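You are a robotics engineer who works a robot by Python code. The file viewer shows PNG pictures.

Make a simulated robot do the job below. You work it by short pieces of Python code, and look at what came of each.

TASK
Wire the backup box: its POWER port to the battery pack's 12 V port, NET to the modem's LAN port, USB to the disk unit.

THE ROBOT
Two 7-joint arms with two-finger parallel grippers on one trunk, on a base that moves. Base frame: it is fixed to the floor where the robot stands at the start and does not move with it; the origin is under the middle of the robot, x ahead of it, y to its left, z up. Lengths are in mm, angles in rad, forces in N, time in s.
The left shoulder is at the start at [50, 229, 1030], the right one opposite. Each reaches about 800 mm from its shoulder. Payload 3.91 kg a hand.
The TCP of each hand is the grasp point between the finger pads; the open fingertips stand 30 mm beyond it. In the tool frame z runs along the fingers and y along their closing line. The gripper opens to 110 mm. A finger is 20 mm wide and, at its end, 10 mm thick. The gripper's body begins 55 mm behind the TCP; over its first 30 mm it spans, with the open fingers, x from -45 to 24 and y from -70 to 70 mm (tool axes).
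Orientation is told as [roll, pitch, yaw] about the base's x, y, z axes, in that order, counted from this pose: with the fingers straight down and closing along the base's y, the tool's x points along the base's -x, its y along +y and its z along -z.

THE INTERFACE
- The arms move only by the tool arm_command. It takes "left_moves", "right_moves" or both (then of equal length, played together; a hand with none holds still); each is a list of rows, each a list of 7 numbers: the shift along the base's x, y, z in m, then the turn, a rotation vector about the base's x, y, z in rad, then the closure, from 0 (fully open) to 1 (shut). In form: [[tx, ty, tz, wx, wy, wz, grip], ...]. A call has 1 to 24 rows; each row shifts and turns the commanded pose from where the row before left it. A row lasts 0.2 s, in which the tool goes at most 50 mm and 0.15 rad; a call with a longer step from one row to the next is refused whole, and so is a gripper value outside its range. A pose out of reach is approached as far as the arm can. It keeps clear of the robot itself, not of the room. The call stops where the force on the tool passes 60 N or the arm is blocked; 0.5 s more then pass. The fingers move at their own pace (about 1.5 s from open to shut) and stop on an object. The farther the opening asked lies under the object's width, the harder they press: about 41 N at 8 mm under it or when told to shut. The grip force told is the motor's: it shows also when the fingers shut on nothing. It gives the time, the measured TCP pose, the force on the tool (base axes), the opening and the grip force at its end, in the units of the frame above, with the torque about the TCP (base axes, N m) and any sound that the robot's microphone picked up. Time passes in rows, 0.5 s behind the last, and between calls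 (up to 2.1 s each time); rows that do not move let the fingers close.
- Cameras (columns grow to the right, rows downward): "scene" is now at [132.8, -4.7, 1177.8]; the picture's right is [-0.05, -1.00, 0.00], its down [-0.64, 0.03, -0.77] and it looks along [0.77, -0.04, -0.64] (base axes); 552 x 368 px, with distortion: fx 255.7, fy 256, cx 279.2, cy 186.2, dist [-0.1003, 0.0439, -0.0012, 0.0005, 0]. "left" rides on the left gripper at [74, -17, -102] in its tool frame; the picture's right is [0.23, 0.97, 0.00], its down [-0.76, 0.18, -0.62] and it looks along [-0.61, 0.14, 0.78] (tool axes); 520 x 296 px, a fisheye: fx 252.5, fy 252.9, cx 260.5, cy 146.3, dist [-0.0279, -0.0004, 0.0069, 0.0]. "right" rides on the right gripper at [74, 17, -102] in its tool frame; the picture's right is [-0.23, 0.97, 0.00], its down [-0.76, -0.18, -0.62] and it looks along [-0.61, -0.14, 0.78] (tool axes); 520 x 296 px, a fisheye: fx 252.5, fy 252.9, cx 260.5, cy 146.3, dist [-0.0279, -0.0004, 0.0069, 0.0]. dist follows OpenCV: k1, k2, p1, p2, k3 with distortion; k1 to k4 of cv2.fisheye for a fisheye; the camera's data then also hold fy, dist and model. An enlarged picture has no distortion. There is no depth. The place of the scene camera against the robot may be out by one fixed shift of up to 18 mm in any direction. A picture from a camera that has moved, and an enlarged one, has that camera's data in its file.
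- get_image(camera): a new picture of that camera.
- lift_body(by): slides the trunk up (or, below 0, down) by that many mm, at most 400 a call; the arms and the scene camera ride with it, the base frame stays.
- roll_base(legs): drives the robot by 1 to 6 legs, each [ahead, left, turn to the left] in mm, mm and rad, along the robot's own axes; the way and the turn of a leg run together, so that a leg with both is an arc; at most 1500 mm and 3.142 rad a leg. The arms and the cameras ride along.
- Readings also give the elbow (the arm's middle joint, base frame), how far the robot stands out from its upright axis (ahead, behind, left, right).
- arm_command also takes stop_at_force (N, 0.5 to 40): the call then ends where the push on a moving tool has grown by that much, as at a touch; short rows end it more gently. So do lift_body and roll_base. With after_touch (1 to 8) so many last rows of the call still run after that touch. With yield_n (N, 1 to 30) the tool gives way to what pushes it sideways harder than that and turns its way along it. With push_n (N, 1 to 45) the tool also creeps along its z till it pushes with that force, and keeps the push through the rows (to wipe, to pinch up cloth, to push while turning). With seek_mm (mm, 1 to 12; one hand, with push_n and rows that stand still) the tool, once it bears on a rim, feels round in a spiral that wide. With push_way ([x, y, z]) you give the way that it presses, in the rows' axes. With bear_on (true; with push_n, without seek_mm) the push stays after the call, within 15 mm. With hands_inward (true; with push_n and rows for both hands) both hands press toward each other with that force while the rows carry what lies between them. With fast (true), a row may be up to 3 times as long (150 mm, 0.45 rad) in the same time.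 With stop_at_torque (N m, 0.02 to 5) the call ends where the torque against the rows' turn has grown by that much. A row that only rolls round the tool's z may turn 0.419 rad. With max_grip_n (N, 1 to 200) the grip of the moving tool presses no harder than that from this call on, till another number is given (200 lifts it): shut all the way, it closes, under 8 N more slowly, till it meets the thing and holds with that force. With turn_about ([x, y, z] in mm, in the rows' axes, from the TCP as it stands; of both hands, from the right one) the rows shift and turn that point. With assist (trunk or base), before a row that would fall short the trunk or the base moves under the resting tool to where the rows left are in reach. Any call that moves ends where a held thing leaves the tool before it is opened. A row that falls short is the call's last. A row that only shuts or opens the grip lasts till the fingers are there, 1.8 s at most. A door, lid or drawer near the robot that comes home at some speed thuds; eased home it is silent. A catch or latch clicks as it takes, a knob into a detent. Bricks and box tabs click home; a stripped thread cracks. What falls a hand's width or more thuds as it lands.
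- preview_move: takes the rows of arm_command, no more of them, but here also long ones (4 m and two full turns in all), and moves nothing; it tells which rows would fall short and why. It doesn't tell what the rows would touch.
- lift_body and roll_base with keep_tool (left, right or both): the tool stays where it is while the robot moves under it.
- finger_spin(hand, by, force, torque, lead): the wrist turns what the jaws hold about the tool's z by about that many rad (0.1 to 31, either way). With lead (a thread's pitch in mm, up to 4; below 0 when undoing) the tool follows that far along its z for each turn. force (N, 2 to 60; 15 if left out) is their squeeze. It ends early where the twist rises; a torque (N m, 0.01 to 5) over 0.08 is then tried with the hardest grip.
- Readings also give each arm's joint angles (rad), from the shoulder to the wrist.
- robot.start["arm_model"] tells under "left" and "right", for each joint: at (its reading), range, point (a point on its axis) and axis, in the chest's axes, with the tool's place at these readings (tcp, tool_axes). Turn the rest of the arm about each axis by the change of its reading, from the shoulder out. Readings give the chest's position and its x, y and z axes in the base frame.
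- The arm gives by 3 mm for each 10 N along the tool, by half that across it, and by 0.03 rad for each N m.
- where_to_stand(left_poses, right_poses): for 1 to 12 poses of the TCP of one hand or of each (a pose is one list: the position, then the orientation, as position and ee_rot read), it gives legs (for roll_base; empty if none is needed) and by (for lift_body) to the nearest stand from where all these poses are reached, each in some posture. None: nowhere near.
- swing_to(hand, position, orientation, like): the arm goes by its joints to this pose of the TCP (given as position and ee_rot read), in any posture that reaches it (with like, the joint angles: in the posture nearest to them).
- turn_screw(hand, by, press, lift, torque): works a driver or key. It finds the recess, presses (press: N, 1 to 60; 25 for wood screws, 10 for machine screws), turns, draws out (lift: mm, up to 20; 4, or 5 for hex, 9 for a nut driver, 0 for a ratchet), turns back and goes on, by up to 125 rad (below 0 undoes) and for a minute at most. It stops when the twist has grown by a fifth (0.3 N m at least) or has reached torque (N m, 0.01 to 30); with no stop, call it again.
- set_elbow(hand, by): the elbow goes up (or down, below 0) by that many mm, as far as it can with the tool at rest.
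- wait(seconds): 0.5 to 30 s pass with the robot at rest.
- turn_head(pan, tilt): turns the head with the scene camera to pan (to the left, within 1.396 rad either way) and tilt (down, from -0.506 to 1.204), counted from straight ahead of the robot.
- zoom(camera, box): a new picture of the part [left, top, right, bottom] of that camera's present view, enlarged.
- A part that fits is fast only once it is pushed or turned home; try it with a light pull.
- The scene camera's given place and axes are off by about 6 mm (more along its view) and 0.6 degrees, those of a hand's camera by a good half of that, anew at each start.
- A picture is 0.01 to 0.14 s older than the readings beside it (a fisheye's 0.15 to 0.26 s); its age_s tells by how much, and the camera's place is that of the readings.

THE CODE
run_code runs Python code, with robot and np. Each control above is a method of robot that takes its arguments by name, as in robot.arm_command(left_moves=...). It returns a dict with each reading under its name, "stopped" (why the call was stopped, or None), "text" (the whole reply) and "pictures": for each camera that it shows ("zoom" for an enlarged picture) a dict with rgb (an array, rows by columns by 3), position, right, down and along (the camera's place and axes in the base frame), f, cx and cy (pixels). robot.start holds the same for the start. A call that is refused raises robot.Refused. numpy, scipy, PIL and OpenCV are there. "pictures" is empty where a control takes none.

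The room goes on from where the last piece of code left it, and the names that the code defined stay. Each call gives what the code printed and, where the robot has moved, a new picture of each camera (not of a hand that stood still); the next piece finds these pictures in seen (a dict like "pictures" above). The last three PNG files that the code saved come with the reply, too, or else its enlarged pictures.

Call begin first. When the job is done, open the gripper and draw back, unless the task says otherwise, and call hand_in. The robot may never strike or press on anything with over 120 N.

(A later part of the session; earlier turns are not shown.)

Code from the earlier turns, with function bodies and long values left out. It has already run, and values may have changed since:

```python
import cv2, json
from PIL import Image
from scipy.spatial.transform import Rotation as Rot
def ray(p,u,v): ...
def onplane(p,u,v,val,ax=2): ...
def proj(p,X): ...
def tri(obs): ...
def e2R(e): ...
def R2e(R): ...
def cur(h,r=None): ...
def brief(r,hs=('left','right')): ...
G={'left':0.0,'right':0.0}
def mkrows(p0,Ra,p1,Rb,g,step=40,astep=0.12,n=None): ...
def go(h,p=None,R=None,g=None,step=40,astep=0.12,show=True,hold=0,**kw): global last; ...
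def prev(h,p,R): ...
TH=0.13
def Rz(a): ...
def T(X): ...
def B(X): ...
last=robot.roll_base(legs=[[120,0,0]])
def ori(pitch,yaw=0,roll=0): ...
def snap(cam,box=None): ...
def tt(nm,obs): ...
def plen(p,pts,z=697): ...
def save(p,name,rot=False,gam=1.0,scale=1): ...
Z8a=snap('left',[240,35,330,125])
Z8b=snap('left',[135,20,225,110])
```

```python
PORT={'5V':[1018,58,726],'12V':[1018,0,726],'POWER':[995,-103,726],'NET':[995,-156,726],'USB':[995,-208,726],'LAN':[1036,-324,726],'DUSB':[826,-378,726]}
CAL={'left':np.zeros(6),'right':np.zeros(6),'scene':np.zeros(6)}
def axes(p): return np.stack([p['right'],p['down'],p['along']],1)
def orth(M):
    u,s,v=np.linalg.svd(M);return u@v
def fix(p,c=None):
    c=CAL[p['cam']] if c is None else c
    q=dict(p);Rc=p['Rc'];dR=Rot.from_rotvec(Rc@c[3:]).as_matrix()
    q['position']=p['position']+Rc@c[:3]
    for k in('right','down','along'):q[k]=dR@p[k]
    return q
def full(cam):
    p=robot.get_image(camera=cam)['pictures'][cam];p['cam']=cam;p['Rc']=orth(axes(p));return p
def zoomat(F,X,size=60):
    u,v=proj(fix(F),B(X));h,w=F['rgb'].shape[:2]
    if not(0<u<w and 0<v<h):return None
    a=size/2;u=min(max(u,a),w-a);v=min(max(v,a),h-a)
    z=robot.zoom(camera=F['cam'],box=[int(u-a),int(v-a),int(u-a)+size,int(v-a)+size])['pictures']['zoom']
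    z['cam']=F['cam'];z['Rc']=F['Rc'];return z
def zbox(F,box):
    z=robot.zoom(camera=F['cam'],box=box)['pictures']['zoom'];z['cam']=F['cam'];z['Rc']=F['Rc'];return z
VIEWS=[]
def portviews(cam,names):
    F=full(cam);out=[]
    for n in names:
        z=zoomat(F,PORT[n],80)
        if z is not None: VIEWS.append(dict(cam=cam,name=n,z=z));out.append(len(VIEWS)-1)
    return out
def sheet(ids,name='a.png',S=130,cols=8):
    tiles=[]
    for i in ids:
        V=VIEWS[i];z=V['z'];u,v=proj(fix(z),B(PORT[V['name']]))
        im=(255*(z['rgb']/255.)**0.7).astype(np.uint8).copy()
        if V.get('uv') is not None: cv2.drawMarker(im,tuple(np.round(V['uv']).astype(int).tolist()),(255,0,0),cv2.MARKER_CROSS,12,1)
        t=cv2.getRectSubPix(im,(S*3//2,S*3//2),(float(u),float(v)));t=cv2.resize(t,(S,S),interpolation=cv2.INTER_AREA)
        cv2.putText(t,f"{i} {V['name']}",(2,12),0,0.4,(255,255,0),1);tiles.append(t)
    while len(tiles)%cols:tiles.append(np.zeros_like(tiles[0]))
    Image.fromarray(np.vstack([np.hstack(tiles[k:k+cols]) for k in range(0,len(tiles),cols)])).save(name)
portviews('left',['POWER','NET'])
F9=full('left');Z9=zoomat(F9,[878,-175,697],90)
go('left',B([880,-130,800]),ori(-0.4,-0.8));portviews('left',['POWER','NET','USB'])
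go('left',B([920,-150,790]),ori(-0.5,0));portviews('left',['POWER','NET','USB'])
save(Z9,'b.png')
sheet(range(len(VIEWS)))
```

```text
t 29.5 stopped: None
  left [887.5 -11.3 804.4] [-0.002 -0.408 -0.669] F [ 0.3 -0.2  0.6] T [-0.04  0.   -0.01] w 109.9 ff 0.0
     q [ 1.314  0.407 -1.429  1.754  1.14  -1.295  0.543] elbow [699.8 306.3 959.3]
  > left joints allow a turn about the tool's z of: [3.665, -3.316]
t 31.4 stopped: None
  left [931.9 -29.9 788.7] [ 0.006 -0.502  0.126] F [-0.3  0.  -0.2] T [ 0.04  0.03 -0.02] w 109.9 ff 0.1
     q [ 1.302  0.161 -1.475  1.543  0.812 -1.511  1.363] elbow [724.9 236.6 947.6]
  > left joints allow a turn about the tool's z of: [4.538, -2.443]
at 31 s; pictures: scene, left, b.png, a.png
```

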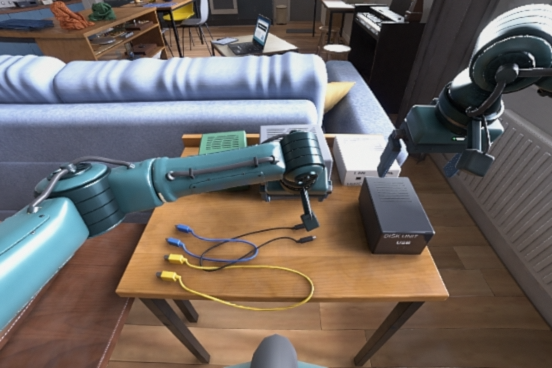

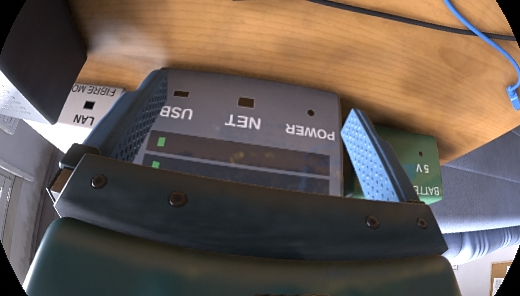

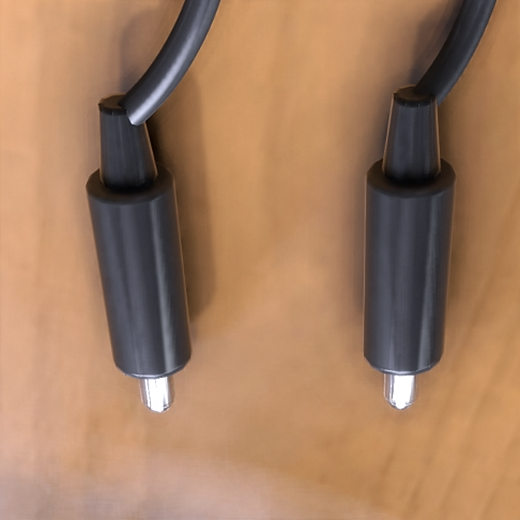

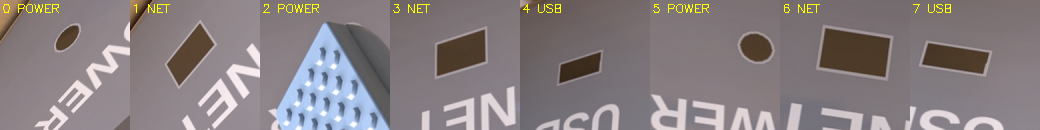

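```python
def detect(V,win=100):
    z=V['z'];u,v=proj(fix(z),B(PORT[V['name']]))
    g=cv2.GaussianBlur(z['rgb'].astype(np.float32),(0,0),0.8);g=g[...,2]*0.5+g[...,1]*0.5
    x0,y0=int(max(u-win,0)),int(max(v-win,0));c=g[y0:int(v+win),x0:int(u+win)]
    med=np.median(c);lo=np.percentile(c,0.5)
    m=(c<(med+lo)/2).astype(np.uint8)
    n,lab,st,cen=cv2.connectedComponentsWithStats(m);best=None
    for k in range(1,n):
        x,y,w,h,a=st[k]
        if a<60 or x==0 or y==0 or x+w==c.shape[1] or y+h==c.shape[0]:continue
        cnt=max(cv2.findContours((lab==k).astype(np.uint8),cv2.RETR_EXTERNAL,cv2.CHAIN_APPROX_NONE)[0],key=len)
        if cv2.contourArea(cnt)<0.85*cv2.contourArea(cv2.convexHull(cnt)):continue
        d=np.hypot(cen[k][0]+x0-u,cen[k][1]+y0-v)
        if best is None or d<best[0]:best=(d,cen[k]+[x0,y0],cnt[:,0]+[x0,y0])
    V['uv']=None if best is None else best[1];V['cnt']=None if best is None else best[2]
for p,R,ns in [([900,-170,850],ori(-0.15,0),['POWER','NET','USB']),([900,-130,780],ori(-0.6,0.7),['POWER','5V','12V','NET']),([920,10,780],ori(-0.55,0),['5V','12V','POWER']),([900,30,850],ori(-0.2,-0.5),['5V','12V','POWER','NET']),([900,-40,790],ori(-0.5,-0.7),['POWER','NET','USB','12V'])]:
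    go('left',B(p),R,show=False,hold=2);print(last['stopped']);portviews('left',ns)
for V in VIEWS:detect(V)
sheet(range(len(VIEWS)))
```

```text
None
None
None
None
None
at 39 s; pictures: scene, left, a.png
```

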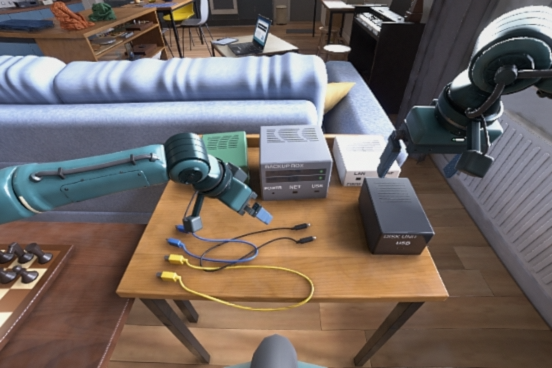

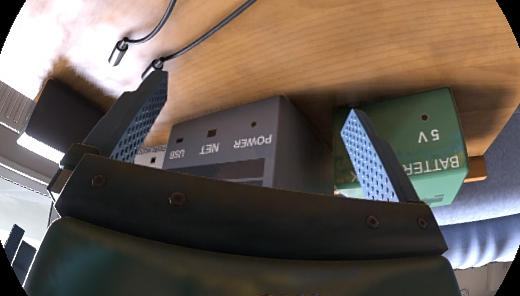

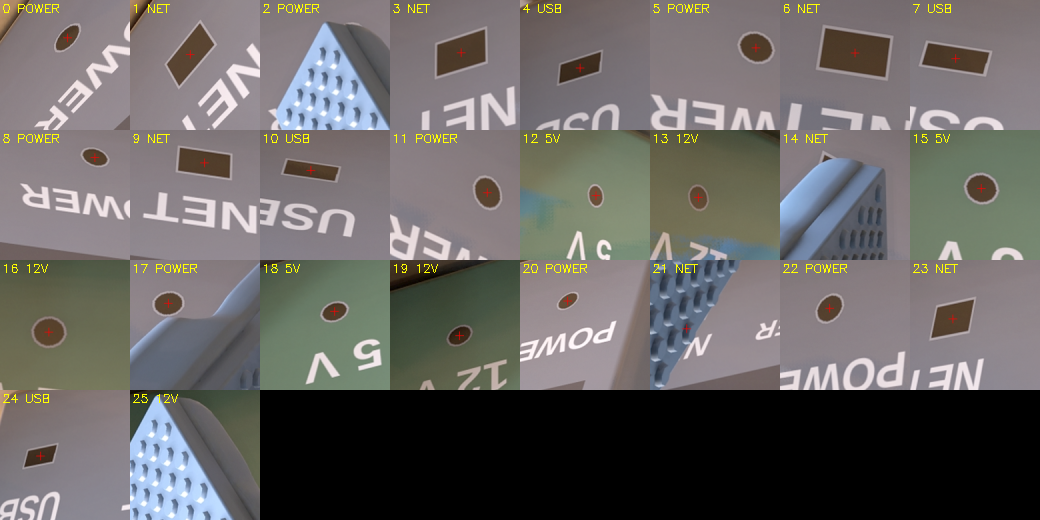

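```python
VIEWS[21]['uv']=None
go('left',B([800,170,900]),ori(-0.3,-0.3),show=False)
n0=len(VIEWS)
portviews('scene',['5V','12V','POWER','NET','USB','LAN','DUSB'])
go('right',B([880,-220,900]),ori(-0.3,0),show=False)
for p,R,ns in [([900,-200,850],ori(-0.2,0),['POWER','NET','USB','LAN']),([910,-160,790],ori(-0.5,0),['POWER','NET','USB','LAN']),([890,-150,800],ori(-0.45,0.8),['POWER','NET','12V','5V']),([900,-20,800],ori(-0.45,0.1),['POWER','12V','5V']),([880,-150,810],ori(-0.45,-0.5),['POWER','NET','USB','LAN'])]:
    go('right',B(p),R,show=False,hold=2);print(last['stopped']);portviews('right',ns)
for V in VIEWS[n0:]:detect(V,60 if V['cam']=='scene' else 100)
sheet(range(n0,len(VIEWS)))
```

```text
None
None
None
None
None
at 50 s; pictures: scene, right, left, a.png
```

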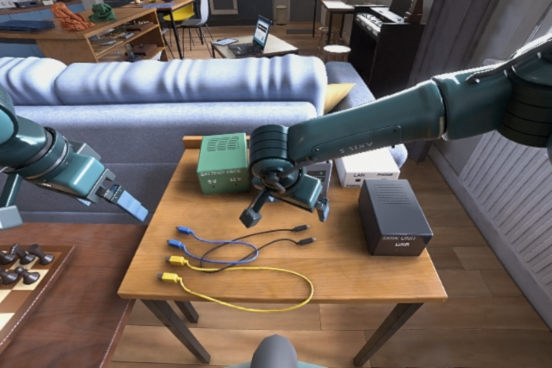

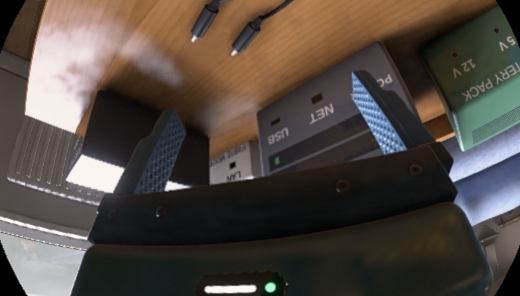

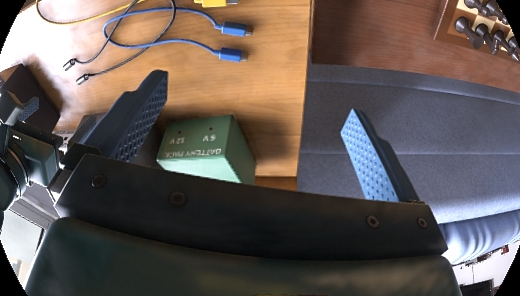

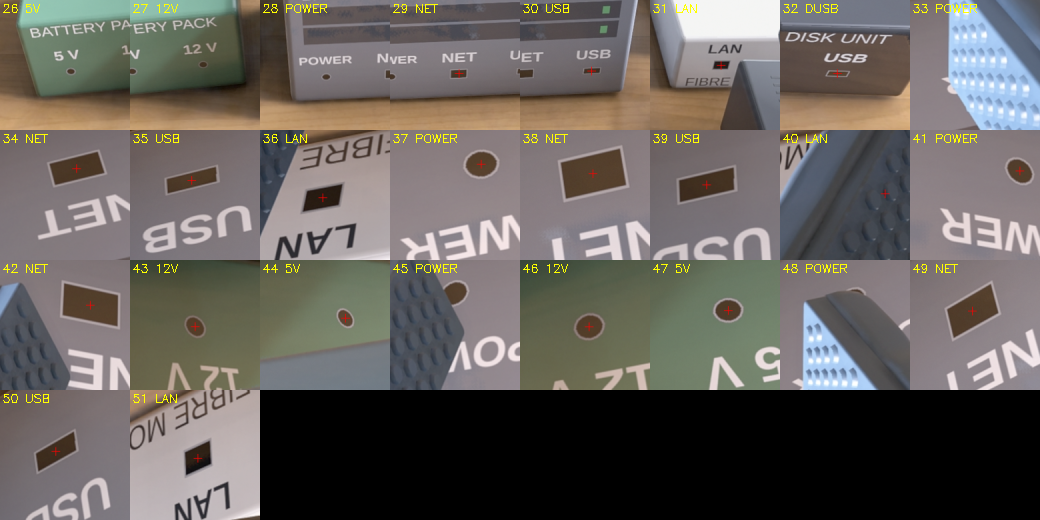

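```python
from scipy.optimize import least_squares
VIEWS[40]['uv']=None
def bundle(names,cams,views):
    def unpack(x):
        return {n:x[3*i:3*i+3] for i,n in enumerate(names)},{c:x[3*len(names)+6*i:3*len(names)+6*i+6] for i,c in enumerate(cams)}
    def res(x,pr=True):
        P,C=unpack(x);r=[]
        for V in views:
            o,d=ray(fix(V['z'],C[V['cam']]),*V['uv']);e=B(P[V['name']])-o;r+=list(e-d*(e@d))
        if pr:
            for c in cams:r+=list(C[c][:3]/4*0.3)+list(C[c][3:]/0.007*0.3)
        return np.array(r)
    x0=np.concatenate([PORT[n] for n in names]+[CAL[c] for c in cams]).astype(float)
    s=least_squares(res,x0,x_scale='jac');P,C=unpack(s.x)
    e=np.linalg.norm(res(s.x,False).reshape(-1,3),axis=1)
    sd=np.sqrt(np.diag(np.linalg.inv(s.jac.T@s.jac)))*0.3
    return P,C,e,sd
vs=[V for V in VIEWS if V.get('uv') is not None and V['cam']!='scene']
P,C,e,sd=bundle(['5V','12V','POWER','NET','USB','LAN'],['left','right'],vs)
for n in P:print(n,P[n])
for c in C:print(c,C[c][:3],C[c][3:]*1000)
print(e);print(sd)
```

```text
5V [1015.111   56.906  731.734]
12V [1022.932   -2.872  732.057]
POWER [ 983.087 -101.995  733.446]
NET [ 986.346 -156.296  733.767]
USB [ 989.887 -211.229  733.635]
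LAN [1037.692 -330.56   731.857]
left [-1.821  3.62   4.318] [-4.814 -1.709  5.075]
right [ 0.353  8.371 -1.923] [  5.733 -13.177   1.416]
[0.63  1.239 2.52  2.614 1.172 0.882 1.081 1.251 1.527 1.476 0.803 0.768 0.796 0.929 1.044 0.848 0.506 0.681 1.059 0.267 0.379 0.849 0.978 0.605
 0.903 0.502 0.245 0.75  0.406 0.302 0.585 0.447 0.856 0.583 0.494 0.831 0.903]
[0.342 0.29  0.636 0.306 0.269 0.628 0.209 0.224 0.637 0.276 0.231 0.631 0.345 0.279 0.627 0.935 0.891 1.019 0.562 0.767 0.437 0.002 0.002 0.001
 0.771 0.913 0.592 0.002 0.003 0.002]
at 50 s; pictures: none, as the robot has not moved
```

```python
vs=[V for V in VIEWS[8:] if V.get('uv') is not None and V['cam']!='scene']
P,C,e,sd=bundle(['5V','12V','POWER','NET','USB','LAN'],['left','right'],vs)
for n in P:print(n,P[n])
for c in C:print(c,C[c][:3],C[c][3:]*1000)
print(e)
for cam in('left','right'):
    v2=[V for V in vs if V['cam']==cam and V['name']!='LAN']
    P2,C2,e2,_=bundle(['5V','12V','POWER','NET','USB'],[cam],v2);print(cam,P2,C2,e2)
n1=len(VIEWS)
for k in range(3):
    last=robot.wait(seconds=0.5);portviews('right',['NET']);detect(VIEWS[-1]);V=VIEWS[-1];print(T(onplane(V['z'],*V['uv'],733)),V['z']['position'],V['z']['along'],last['right_position'],last['right_ee_rot'])
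V=VIEWS[49];print(T(onplane(V['z'],*V['uv'],733)),V['z']['position'],V['z']['along'])
```

```text
5V [1015.733   57.083  732.015]
12V [1023.279   -2.856  732.39 ]
POWER [ 983.561 -101.91   733.732]
NET [ 986.647 -156.943  733.921]
USB [ 989.352 -212.064  733.755]
LAN [1037.694 -331.571  731.708]
left [0.385 6.106 4.613] [ 2.162 -9.161  6.164]
right [-0.399  9.288 -3.044] [  7.597 -12.58    3.933]
[1.021 0.839 0.511 0.48  0.587 0.621 0.43  0.45  0.571 0.299 0.6   0.669 0.631 0.191 0.135 0.866 0.967 0.929 0.289 0.246 0.424 0.206 0.183 0.313
 0.447 1.008 0.619 0.265 0.342 0.929]
left {'5V': array([1016.284,   56.547,  734.822]), '12V': array([1023.809,   -3.289,  735.285]), 'POWER': array([ 983.858, -102.435,  736.43 ]), 'NET': array([ 986.617, -157.378,  736.587]), 'USB': array([ 989.071, -212.055,  736.857])} {'left': array([-0.288,  8.752,  3.492,  0.003, -0.009,  0.007])} [0.686 0.107 0.256 0.588 0.191 0.271 0.16  0.43  0.68  0.104 0.299 0.623 0.402 0.107 0.256]
right {'5V': array([1011.7  ,   57.317,  727.086]), '12V': array([1020.331,   -1.75 ,  727.254]), 'POWER': array([ 981.287, -101.595,  729.054]), 'NET': array([ 985.581, -155.653,  728.833]), 'USB': array([ 989.664, -210.68 ,  728.13 ])} {'right': array([-1.815,  3.014,  0.663,  0.004, -0.002, -0.005])} [0.087 0.039 0.033 0.263 0.061 0.033 0.143 0.176 0.024 0.176 0.024 0.28  0.054]
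[ 980.677 -149.285  733.   ] [796.8  23.2 872. ] [ 0.773 -0.45  -0.447] [892.7, -33.8, 813.0] [0.0, -0.442, -0.368]
[ 980.52  -149.313  733.   ] [796.7  23.3 872. ] [ 0.773 -0.449 -0.447] [892.7, -33.6, 813.0] [0.0, -0.442, -0.368]
[ 980.616 -149.36   733.   ] [796.7  23.3 872. ] [ 0.773 -0.449 -0.447] [892.7, -33.6, 812.9] [0.0, -0.442, -0.368]
[ 979.801 -150.01   733.   ] [796.6  23.6 871.9] [ 0.773 -0.45  -0.448]
at 52 s; pictures: scene, 142_zoom.png, 145_zoom.png, 148_zoom.png
```

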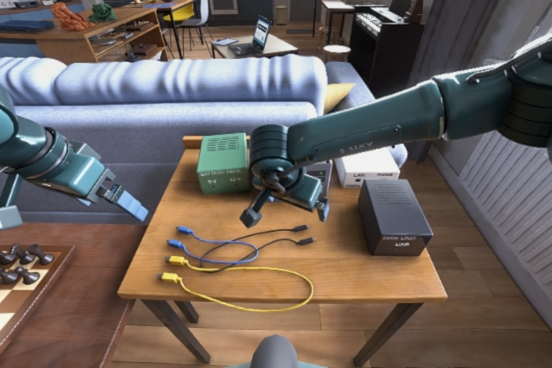

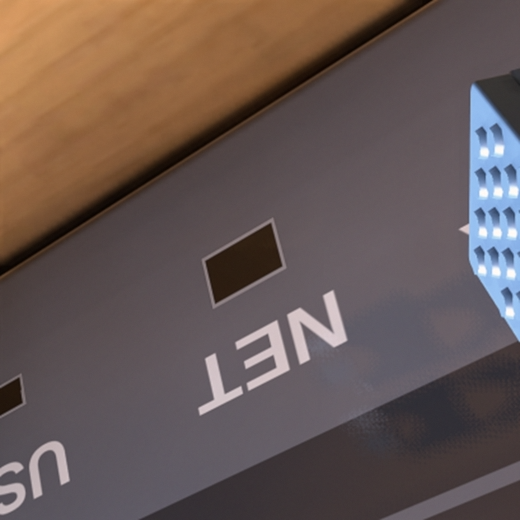

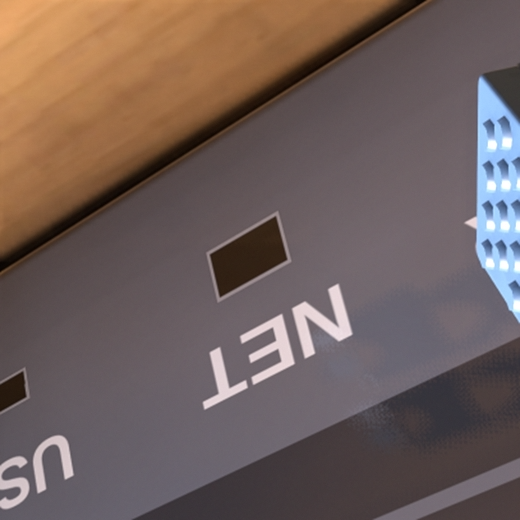

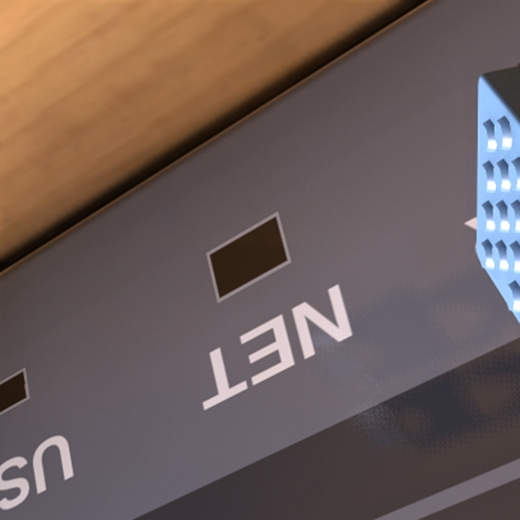

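```python
go('right',B([800,-260,880]),ori(-0.3,0),show=False)
def grip(h,w,**kw):
    global last
    G[h]=float(np.clip(1-w/110.,0,1));last=robot.arm_command(**{h+'_moves':[[0]*6+[G[h]]]},**kw);return last
def settle(s=0.6):
    global last
    last=robot.wait(seconds=s);return last
def toolpt(h,x): p,R=cur(h);return T(p+R@np.array(x,float))
FT={}
for h in('left','right'):
    tiles=[]
    for w in(110,30):
        grip(h,w);settle();F=full(h);wd=last[h+'_grip_width']
        for s in(-1,1):
            z=zoomat(F,toolpt(h,[0,s*wd/2,25]),70);FT[h,w,s]=(z,cur(h),wd)
            im=(255*(z['rgb']/255.)**0.7).astype(np.uint8).copy()
            for x in(-10,10):
                for yy in (0,10):
                    cv2.circle(im,tuple(np.round(proj(z,B(toolpt(h,[x,s*(wd/2+yy),30])))).astype(int).tolist()),4,(255,0,0) if yy==0 else (0,255,0),-1)
            tiles.append(im)
    Image.fromarray(np.vstack([np.hstack(tiles[:2]),np.hstack(tiles[2:])])).save(h+'.png')
brief(last)
```

```text
t 58.7 stopped: None
  left [771.5 268.2 901.6] [-0.002 -0.299 -0.166] F [ 0.  -0.1  0.1] T [-0.01 -0.05 -0.03] w 29.7 ff 0.2
     q [ 1.534  1.312 -1.342  2.21   1.51  -1.484  0.604] elbow [ 488.9  469.2 1033.3]
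  right [ 827.5 -152.7  877.1] [-0.003 -0.305  0.131] F [ 0.   0.5 -0.6] T [ 0.01  0.01 -0.03] w 30.4 ff 0.1
     q [ 2.019  0.73  -1.963  2.218 -1.665  1.272 -1.662] elbow [ 737.8 -451.9 1130. ]
at 59 s; pictures: scene, right, left, left.png, right.png
```

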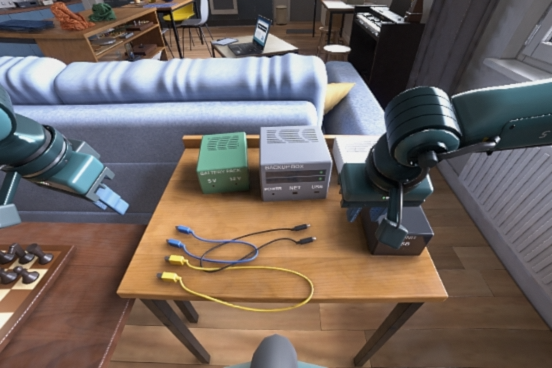

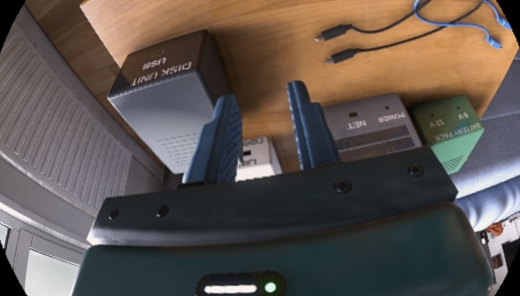

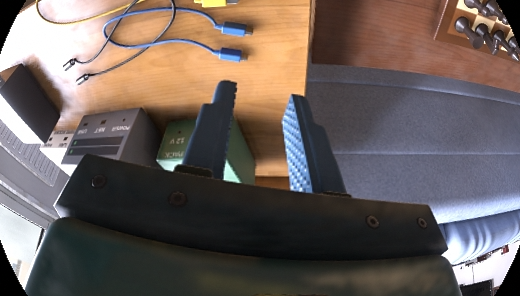

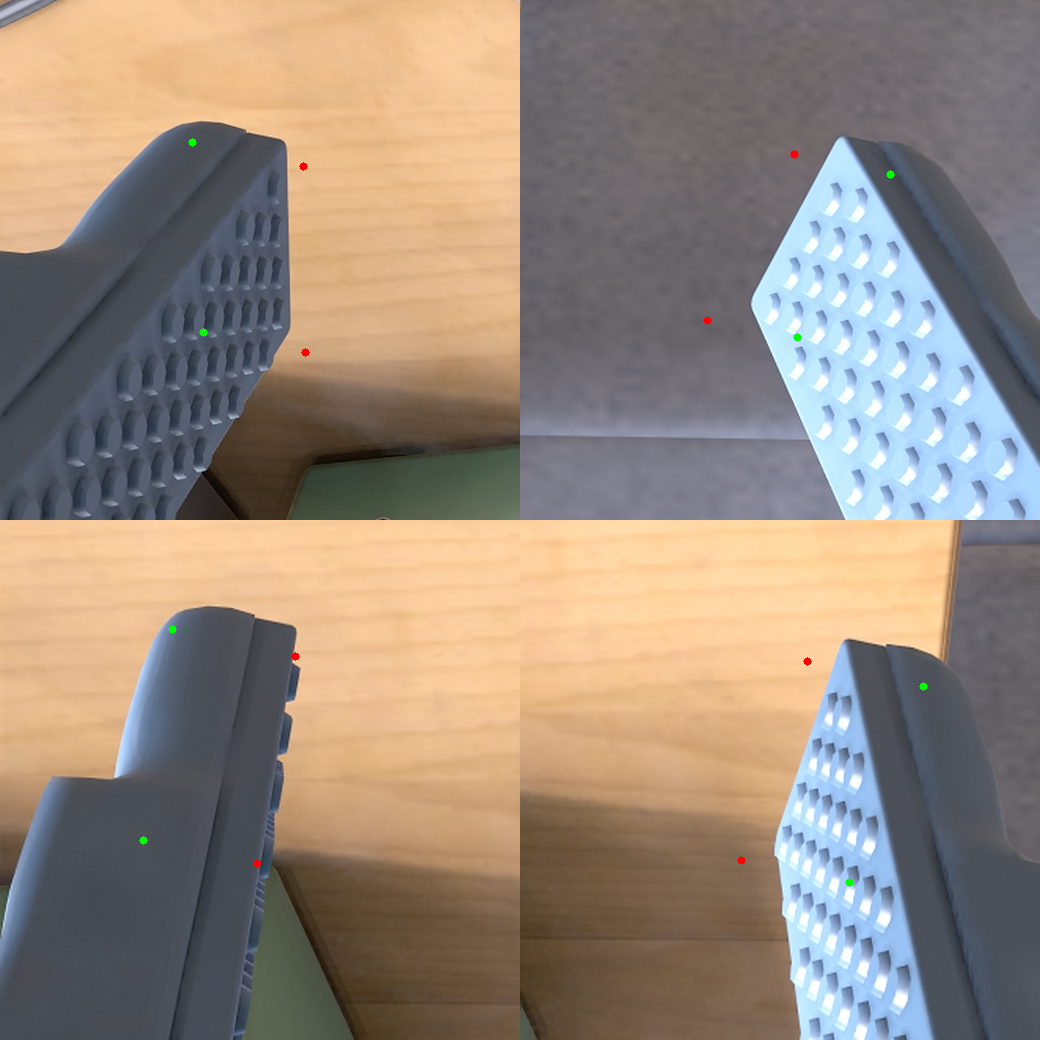

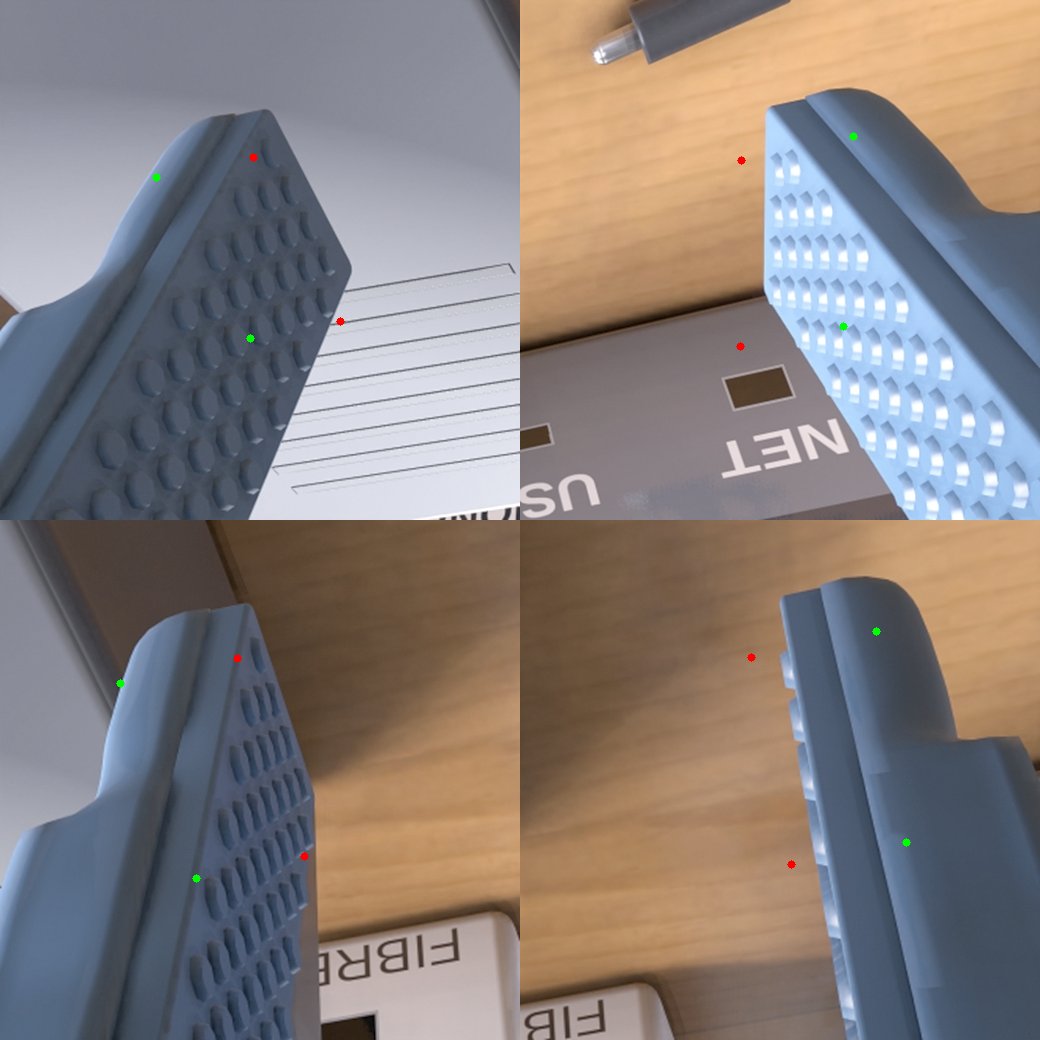

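```python
FOBS=[('left',110,-1,10,287,140),('left',110,-1,-10,290,333),('left',110,1,10,322,135),('left',110,1,-10,230,303),('left',30,-1,10,297,105),('left',30,1,10,327,118),('left',30,1,-10,255,330),
('right',110,-1,10,267,108),('right',110,-1,-10,353,271),('right',110,1,10,247,106),('right',110,1,-10,244,296),('right',30,-1,10,250,82),('right',30,-1,-10,315,277),('right',30,1,10,260,76)]
def bundle2(names,cams,views,wv=1.0):
    N=3*len(names)
    def unpack(x):
        return {n:x[3*i:3*i+3] for i,n in enumerate(names)},{c:x[N+6*i:N+6*i+6] for i,c in enumerate(cams)},x[-3:]
    def res(x,pr=True):
        P,C,f=unpack(x);r=[]
        for V in views:
            o,d=ray(fix(V['z'],C[V['cam']]),*V['uv']);e=B(P[V['name']])-o;r+=list((e-d*(e@d))*wv)
        for h,w,s,xx,u,v in FOBS:
            if h not in cams:continue
            z,(p,R),wd=FT[h,w,s];X=p+R@np.array([xx+np.sign(xx)*f[0],s*(wd/2+f[1]),30+f[2]])
            o,d=ray(fix(z,C[h]),u,v);e=X-o;r+=list((e-d*(e@d))*1.5)
        if pr:
            for c in cams:r+=list(C[c][:3]/3*0.4)+list(C[c][3:]/0.006*0.4)
            r+=[f[0]*0.4,(f[1]-0.7)*0.6,f[2]*0.8]
        return np.array(r)
    x0=np.concatenate([PORT[n] for n in names]+[CAL[c] for c in cams]+[[0,0.7,0]]).astype(float)
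    s=least_squares(res,x0,x_scale='jac');P,C,f=unpack(s.x)
    e=np.linalg.norm(res(s.x,False).reshape(-1,3),axis=1)
    for n in P:print(n,P[n])
    for c in C:print(c,C[c][:3],C[c][3:]*1000)
    print(f,e)
    return P,C
vs=[V for V in VIEWS[8:] if V.get('uv') is not None and V['cam']!='scene']
for cam in('left','right'):
    bundle2(['5V','12V','POWER','NET','USB'],[cam],[V for V in vs if V['cam']==cam and V['name']!='LAN'])
P,C=bundle2(['5V','12V','POWER','NET','USB','LAN'],['left','right'],vs)
```

```text
5V [1015.732   56.543  729.218]
12V [1023.539   -3.462  729.486]
POWER [ 983.23  -102.749  730.141]
NET [ 985.532 -157.488  730.666]
USB [ 988.172 -212.328  731.057]
left [-0.909 -0.021  4.979] [-9.674 -5.728  6.229]
[-0.036  0.811 -0.801] [1.044 0.707 0.568 0.828 1.242 1.007 0.873 0.914 0.71  1.138 0.96  0.653 0.626 0.707 0.568 0.293 0.178 0.47  0.295 0.109 0.418 0.826]
5V [1012.743   57.313  729.41 ]
12V [1020.997   -1.942  729.748]
POWER [ 981.525 -101.616  731.79 ]
NET [ 986.996 -155.582  731.082]
USB [ 990.146 -211.039  730.665]
right [-0.424  5.725 -0.437] [ 4.72  -7.6   -4.618]
[-0.195  0.762  0.022] [0.397 0.248 0.058 0.569 0.072 0.058 0.555 0.213 0.045 0.213 0.045 0.601 0.228 0.562 0.445 0.478 0.307 0.184 0.282 0.064 0.127 0.347 0.184]
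5V [1015.073   56.926  729.356]
12V [1023.      -2.802  729.734]
POWER [ 983.402 -101.945  730.635]
NET [ 986.424 -156.497  731.449]
USB [ 989.108 -211.759  731.333]
LAN [1037.832 -331.283  729.751]
left [-1.49  -0.509  5.375] [-12.593  -1.367   4.048]
right [ 0.869  6.001 -0.881] [  4.248 -16.434  -3.216]
[-0.139  0.752 -0.695] [1.441 1.742 1.061 0.567 1.377 1.054 0.939 1.01  0.801 0.881 0.902 0.976 0.392 0.093 0.587 0.551 0.733 0.883 0.456 0.228 0.204 0.564 0.277 0.285
 0.184 0.918 0.785 0.406 0.243 0.883 0.765 0.649 0.676 0.463 0.35  0.214 0.214 0.103 0.396 1.007 0.344 0.34  0.035 0.34  0.006 0.598 0.062]
at 59 s; pictures: none, as the robot has not moved
```

```python
CAL['left']=np.array([-0.9,0,5.0,-9.7e-3,-5.7e-3,6.2e-3]);CAL['right']=np.array([-0.4,5.7,-0.4,4.7e-3,-7.6e-3,-4.6e-3])
for n in P:PORT[n]=list(P[n])
def ortho(p,z,X0,X1,Y0,Y1,s=2.0,grid=20,gam=0.8,raw=False):
    q=fix(p) if 'cam' in p else p
    xs=X1-(np.arange(int((X1-X0)*s)))/s;ys=Y1-(np.arange(int((Y1-Y0)*s)))/s
    XX,YY=np.meshgrid(xs,ys,indexing='ij');Pn=np.stack([XX.ravel(),YY.ravel(),np.full(XX.size,float(z))],1)@Rz(TH).T
    uv=proj(q,Pn).reshape(len(xs),len(ys),2).astype(np.float32)
    im=cv2.remap(p['rgb'],uv[...,0],uv[...,1],cv2.INTER_CUBIC);im=(255*(im/255.)**gam).astype(np.uint8)
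    if raw:return im
    ov=im.copy()
    for x in range(int(np.ceil(X0/grid)*grid),int(X1)+1,grid):
        r=int(round((X1-x)*s));cv2.line(ov,(0,r),(ov.shape[1],r),(0,255,255),1)
    for y in range(int(np.ceil(Y0/grid)*grid),int(Y1)+1,grid):
        c=int(round((Y1-y)*s));cv2.line(ov,(c,0),(c,ov.shape[0]),(0,255,255),1)
    im=cv2.addWeighted(im,0.75,ov,0.25,0)
    for x in range(int(np.ceil(X0/grid)*grid),int(X1)+1,grid):cv2.putText(im,str(x),(0,int((X1-x)*s)+4),0,0.35,(255,255,255),1)
    for y in range(int(np.ceil(Y0/grid)*grid),int(Y1)+1,grid):cv2.putText(im,str(y),(int((Y1-y)*s)-14,10),0,0.35,(255,255,255),1)
    return im
grip('right',110);grip('left',110)
go('right',B([900,-150,900]),ori(-0.05,0),show=False);settle();F=full('right');Za=zoomat(F,[985,-155,730],170)
go('right',B([800,-380,900]),ori(0.1,0),show=False);settle();F=full('right');Zd=zoomat(F,[830,-380,730],150)
go('left',B([930,30,890]),ori(-0.05,0),show=False);settle();F=full('left');Zb_=zoomat(F,[1020,30,730],140)
save(ortho(Za,696,940,1040,-260,-50,4),'a.png');save(ortho(Zb_,696,970,1070,-60,110,4),'b.png');save(ortho(Zd,696,780,880,-460,-290,4),'c.png')
```

```text
at 68 s; pictures: scene, right, left, a.png, b.png, c.png
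```

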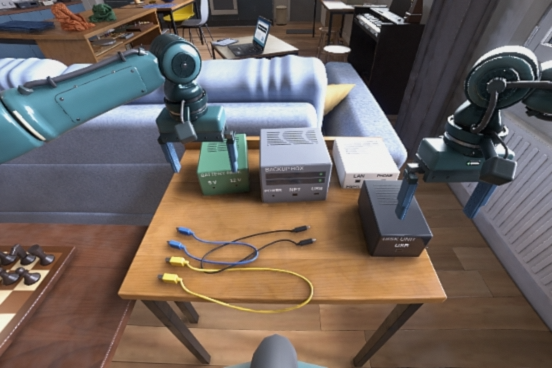

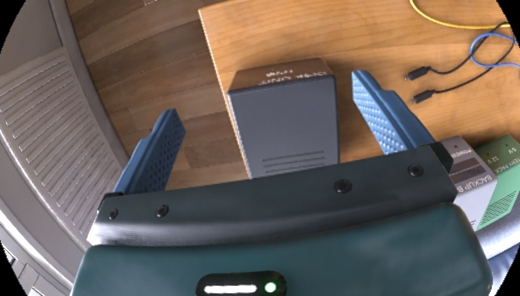

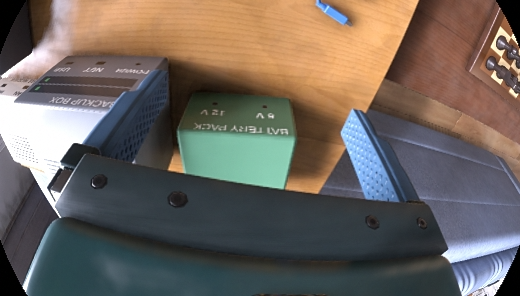

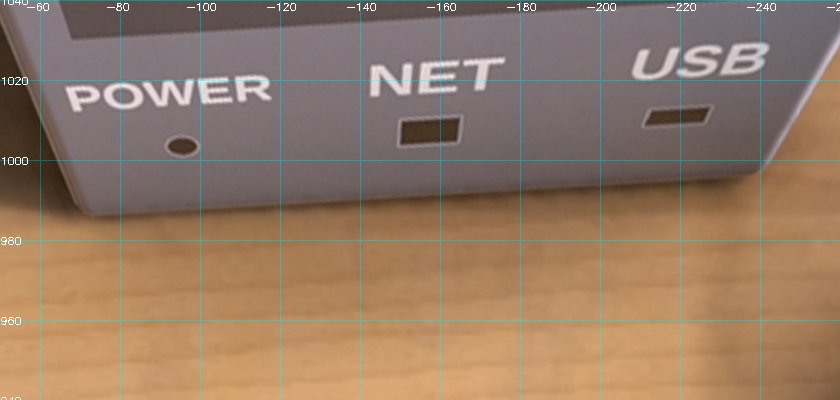

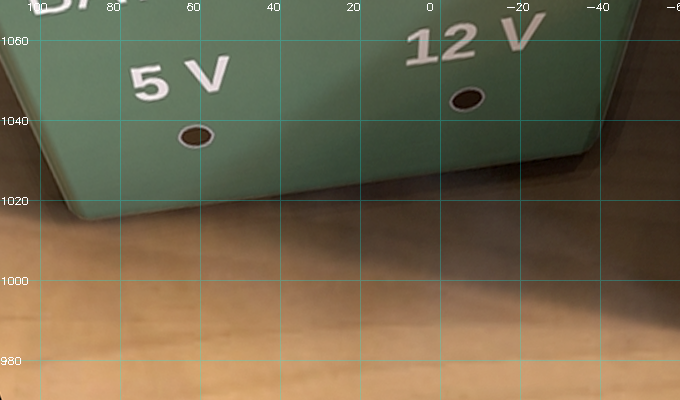

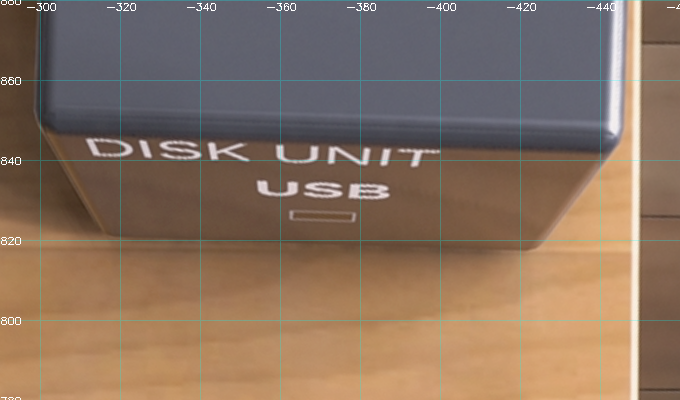

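```python
YAW={'12V':0.133,'POWER':0.057,'NET':0.057,'USB':0.057,'DUSB':-0.034}
go('right',B([780,-400,930]),ori(-0.2,0),show=False)
go('left',B([860,-50,880]),ori(-0.45,-np.pi/2),g=1-30/110,show=False)
go('left',B([865,-215,800]),show=False)
go('left',B([865,-225,750]),show=False);settle()
def nudge(h,d,w=(0,0,0),n=None,step=3,show=True,**kw):
    global last
    d=B(d);w=B(w);n=n or max(1,int(np.ceil(np.linalg.norm(d)/step)),int(np.ceil(np.linalg.norm(w)/0.05)))
    for i in range(0,n,24):
        last=robot.arm_command(**{h+'_moves':[list(d/n/1000)+list(w/n)+[G[h]]]*min(24,n-i)},**kw)
        if last['stopped']:break
    if show:st(h)
    return last
def st(h):
    p,R=cur(h);e=R2e(Rz(-TH)@R)
    print(h,'T',T(p),'e',e,'F',T(last[h+'_force']),'tq',T(last[h+'_ft_torque']),'w',last[h+'_grip_width'],'ff',last[h+'_finger_force'],'| stopped:',last['stopped'])
    known=('time','left_','right_','trunk','robot x','stands','chest','head','at ','left joints','right joints')
    for l in last['text'].split('\n'):
        if not l.startswith(known): print('  >',l)
st('left')
nudge('left',[0,0,-30],step=1.5,stop_at_force=3)
settle();st('left');print('corner',toolpt('left',[10,15,30]),toolpt('left',[10,-15,30]))
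nudge('left',[0,0,50],step=15)
```

```text
left T [ 865.449 -227.209  751.1  ] e [-0.004 -0.454 -1.566] F [0.673 0.517 0.   ] tq [-0.023  0.053 -0.03 ] w 30.0 ff 0.1 | stopped: None
left T [ 864.642 -229.524  731.5  ] e [-0.004 -0.454 -1.566] F [ 0.06 -0.31  0.2 ] tq [ 0.027 -0.024  0.01 ] w 30.0 ff 0.1 | stopped: stopped in row 16 (left hand): the force on the tool changed by as much as was asked; the commanded pose now lies on the row's line, as far along as the tool got
  > stopped in row 16 (left hand): the force on the tool changed by as much as was asked; the commanded pose now lies on the row's line, as far along as the tool got
left T [ 864.642 -229.524  731.5  ] e [-0.004 -0.454 -1.566] F [-0.224 -0.172  0.3  ] tq [-0.009  0.011  0.04 ] w 30.1 ff 0.1 | stopped: None
corner [ 879.542 -233.649  700.1  ] [ 849.542 -233.74   700.207]
left T [ 864.121 -227.338  782.2  ] e [-0.002 -0.454 -1.566] F [0.138 0.285 0.9  ] tq [-0.024 -0.027  0.   ] w 30.0 ff 0.1 | stopped: None
at 81 s; pictures: scene, right, left
```

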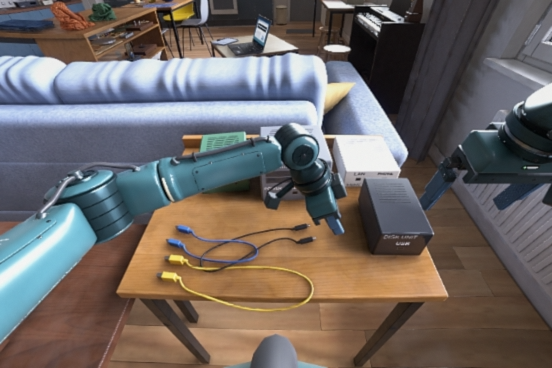

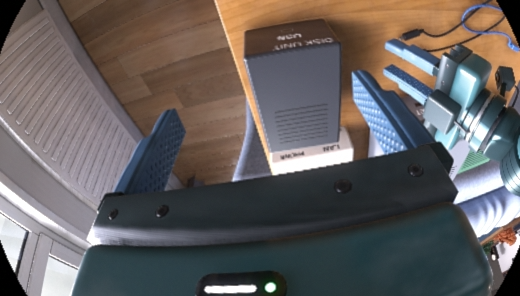

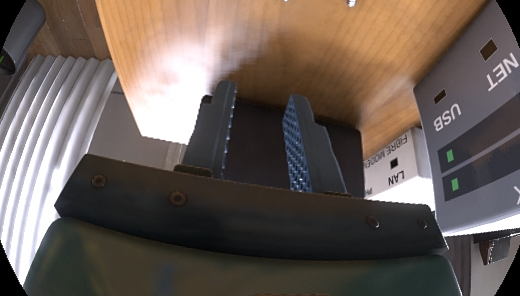

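```python
ZT=700.
def fine(h,p,R=None,tol=0.5,it=3,show=True,**kw):
    R=cur(h)[1] if R is None else R
    for k in range(it):
        go(h,B(p),R,show=False,hold=1,**kw)
        if last['stopped']:break
        p1,R1=cur(h)
        if np.linalg.norm(T(p1)-p)<tol and np.linalg.norm(Rot.from_matrix(R@R1.T).as_rotvec())<0.004:break
    if show:st(h)
fine('left',[885,-150,790],ori(-0.2,-np.pi/2),it=1);settle()
F=full('left');Zk=zoomat(F,[875,-170,706],110)
save(ortho(Zk,706,835,915,-215,-125,8,10),'a.png')
```

```text
left T [ 885.657 -149.775  789.2  ] e [-0.001 -0.198 -1.574] F [ 0.086 -0.112  0.7  ] tq [-0.028  0.014  0.02 ] w 30.0 ff 0.2 | stopped: None
at 83 s; pictures: scene, left, a.png
```

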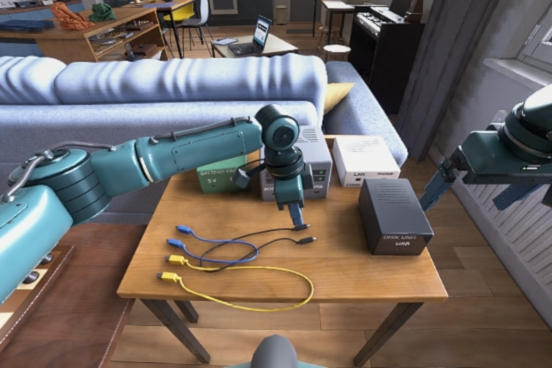

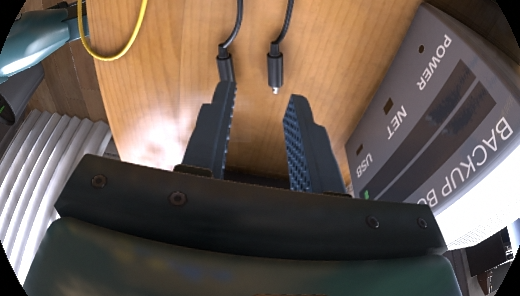

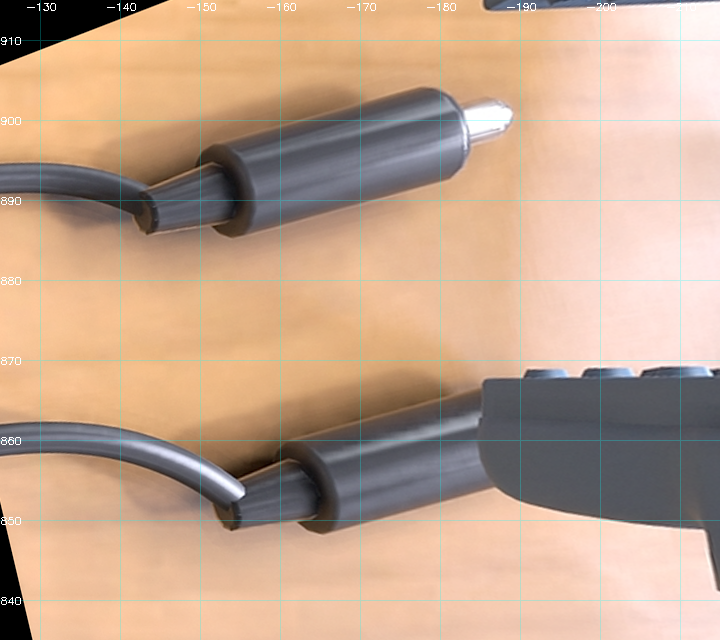

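```python
def grasp_pose(front,yaw,pitch,back,zc):
    # front: XY of the plug body's front; lowest finger corner 'back' mm behind it, at height zc
    R=ori(-pitch,yaw);Rt=Rz(-TH)@R
    c=np.array([front[0]-back*np.cos(yaw),front[1]-back*np.sin(yaw),zc])
    return c-Rt@np.array([10,0,30.]),R
pg,Rg=grasp_pose([898.6,-179.5],-1.312,0.45,23,701.3)
print(pg);G['left']=1-26/110
fine('left',pg+[0,0,22],Rg);settle()
F=full('left');Zk=zoomat(F,[895,-166,706],110)
im=ortho(Zk,706,835,915,-215,-125,8,10);save(im,'a.png')
```

```text
[ 891.679 -153.356  732.663]
left T [ 891.886 -153.817  756.   ] e [-0.001 -0.448 -1.302] F [ 0.151  0.384 -1.   ] tq [-0.016 -0.048  0.03 ] w 26.0 ff 0.0 | stopped: None
at 86 s; pictures: scene, left, a.png
```

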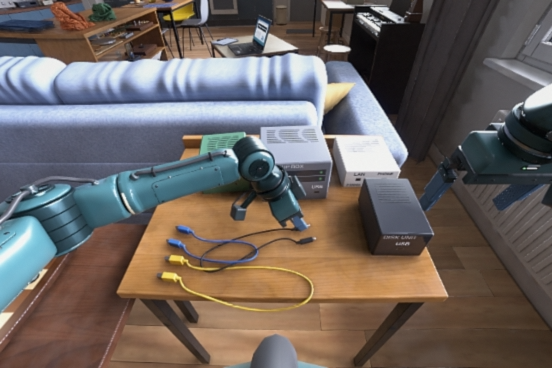

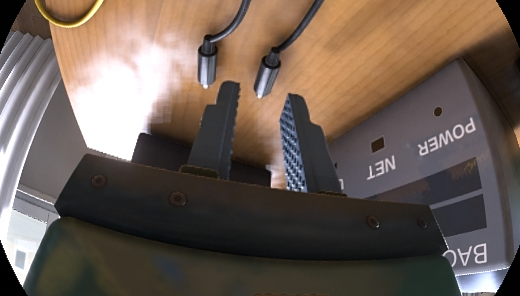

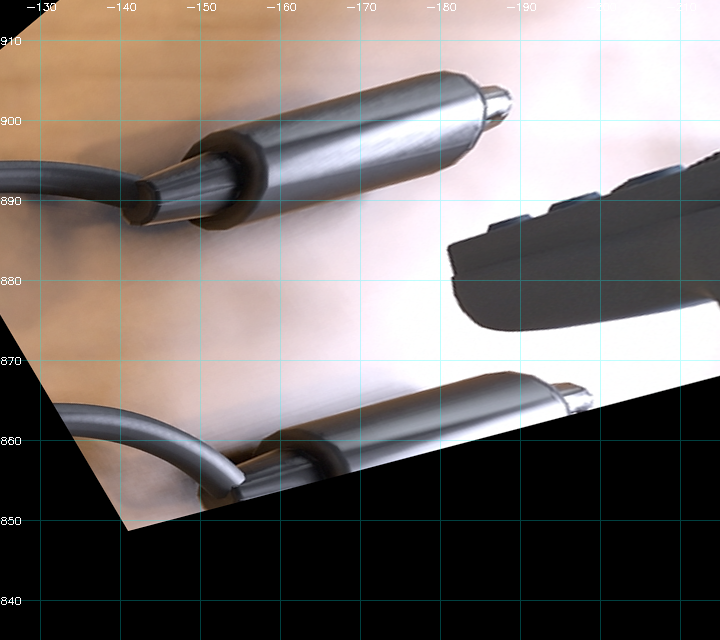

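```python
pg=pg+[1.0,0.2,0]
fine('left',pg+[0,0,6],Rg,it=2,step=8)
fine('left',pg,Rg,it=2,step=2,stop_at_force=4)
grip('left',0);settle();st('left')
PG=cur('left')
F=full('left');Zg=zoomat(F,[897,-172,706],80);save(Zg,'a.png',rot=True)
nudge('left',[0,0,30],step=6,stop_at_force=5)
```

```text
left T [ 892.227 -152.752  739.1  ] e [-0.003 -0.449 -1.314] F [0.785 0.603 0.4  ] tq [ 0.011  0.009 -0.04 ] w 26.0 ff 0.0 | stopped: None
left T [ 893.318 -152.895  731.9  ] e [-0.006 -0.456 -1.31 ] F [ 0.172 -0.224  0.2  ] tq [-0.013 -0.019 -0.04 ] w 26.0 ff 0.1 | stopped: None
left T [ 893.305 -152.994  731.9  ] e [-0.006 -0.456 -1.31 ] F [-0.707 -0.008  0.   ] tq [-0.028  0.014 -0.01 ] w 11.2 ff 41.1 | stopped: None
left T [ 892.123 -153.545  762.2  ] e [-0.006 -0.456 -1.31 ] F [ 0.224  0.172 -0.3  ] tq [ 0.    0.   -0.01] w 11.2 ff 41.3 | stopped: None
at 92 s; pictures: scene, left, a.png
```

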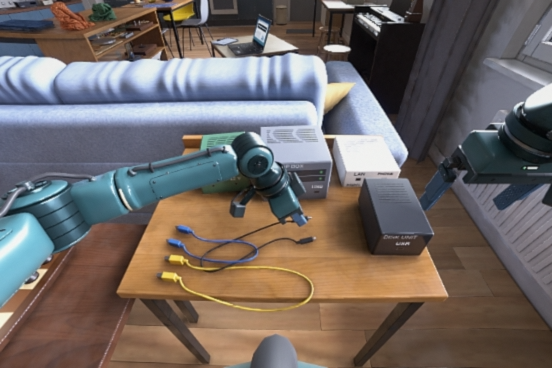

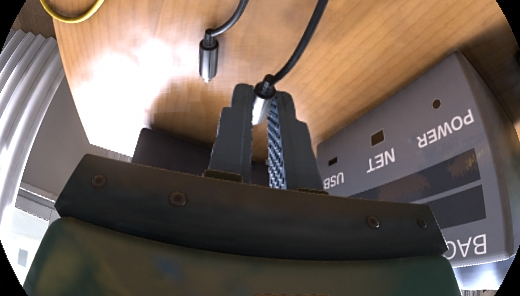

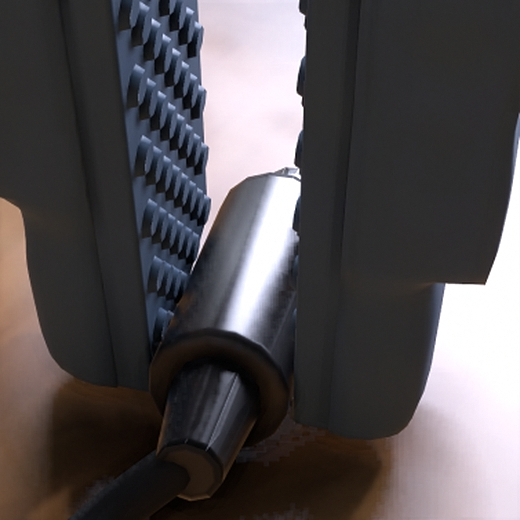

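```python
HELD={}
def sethold(h,pose,frontT,yaw,tiplen):
    p,R=pose;Rp=Rz(TH+yaw)
    HELD[h]=dict(o=R.T@(B(frontT)-p),A=R.T@Rp,tip=tiplen)
def plug(h):
    p,R=cur(h);Hd=HELD[h];o=T(p+R@Hd['o']);A=Rz(-TH)@R@Hd['A'];return o,A
def pose_for(h,frontT,yaw,roll=0,pitch=0):
    Hd=HELD[h];Rp=Rz(TH+yaw)@Rot.from_euler('y',pitch).as_matrix()@Rot.from_euler('x',roll).as_matrix()
    R=Rp@Hd['A'].T;return T(B(frontT)-R@Hd['o']),R
def dirv(yaw):return np.array([np.cos(yaw),np.sin(yaw),0])
sethold('left',PG,[899.9,-179.3,706],-1.31,10);print(HELD)
p,R=pose_for('left',[900,-110,750],-1.0);go('left',B(p),R,step=20,show=False)
p,R=pose_for('left',[915,-40,750],0.133);go('left',B(p),R,step=20,show=False)
tgt=np.array(PORT['12V']);p,R=pose_for('left',tgt-55*dirv(0.133)+[0,0,5],0.133,roll=-0.35);prev('left',B(p),R)
go('left',B(p),R,step=20,show=False);settle();st('left');print(plug('left'))
```

```text
{'left': {'o': array([-12.941,  -0.2  ,  35.197]), 'A': array([[-0.898, -0.   , -0.44 ],
       [ 0.003,  1.   , -0.005],
       [ 0.44 , -0.006, -0.898]]), 'tip': 10}}
every row is in reach
left T [941.803  -5.738 757.7  ] e [-0.387 -0.428  0.296] F [-0.237 -0.272  0.2  ] tq [-0.022 -0.017  0.   ] w 11.2 ff 41.0 | stopped: None
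(array([969.904, -11.25 , 733.486]), array([[ 0.991, -0.123, -0.045],
       [ 0.131,  0.933,  0.335],
       [ 0.001, -0.338,  0.941]]))
at 97 s; pictures: scene, left
```

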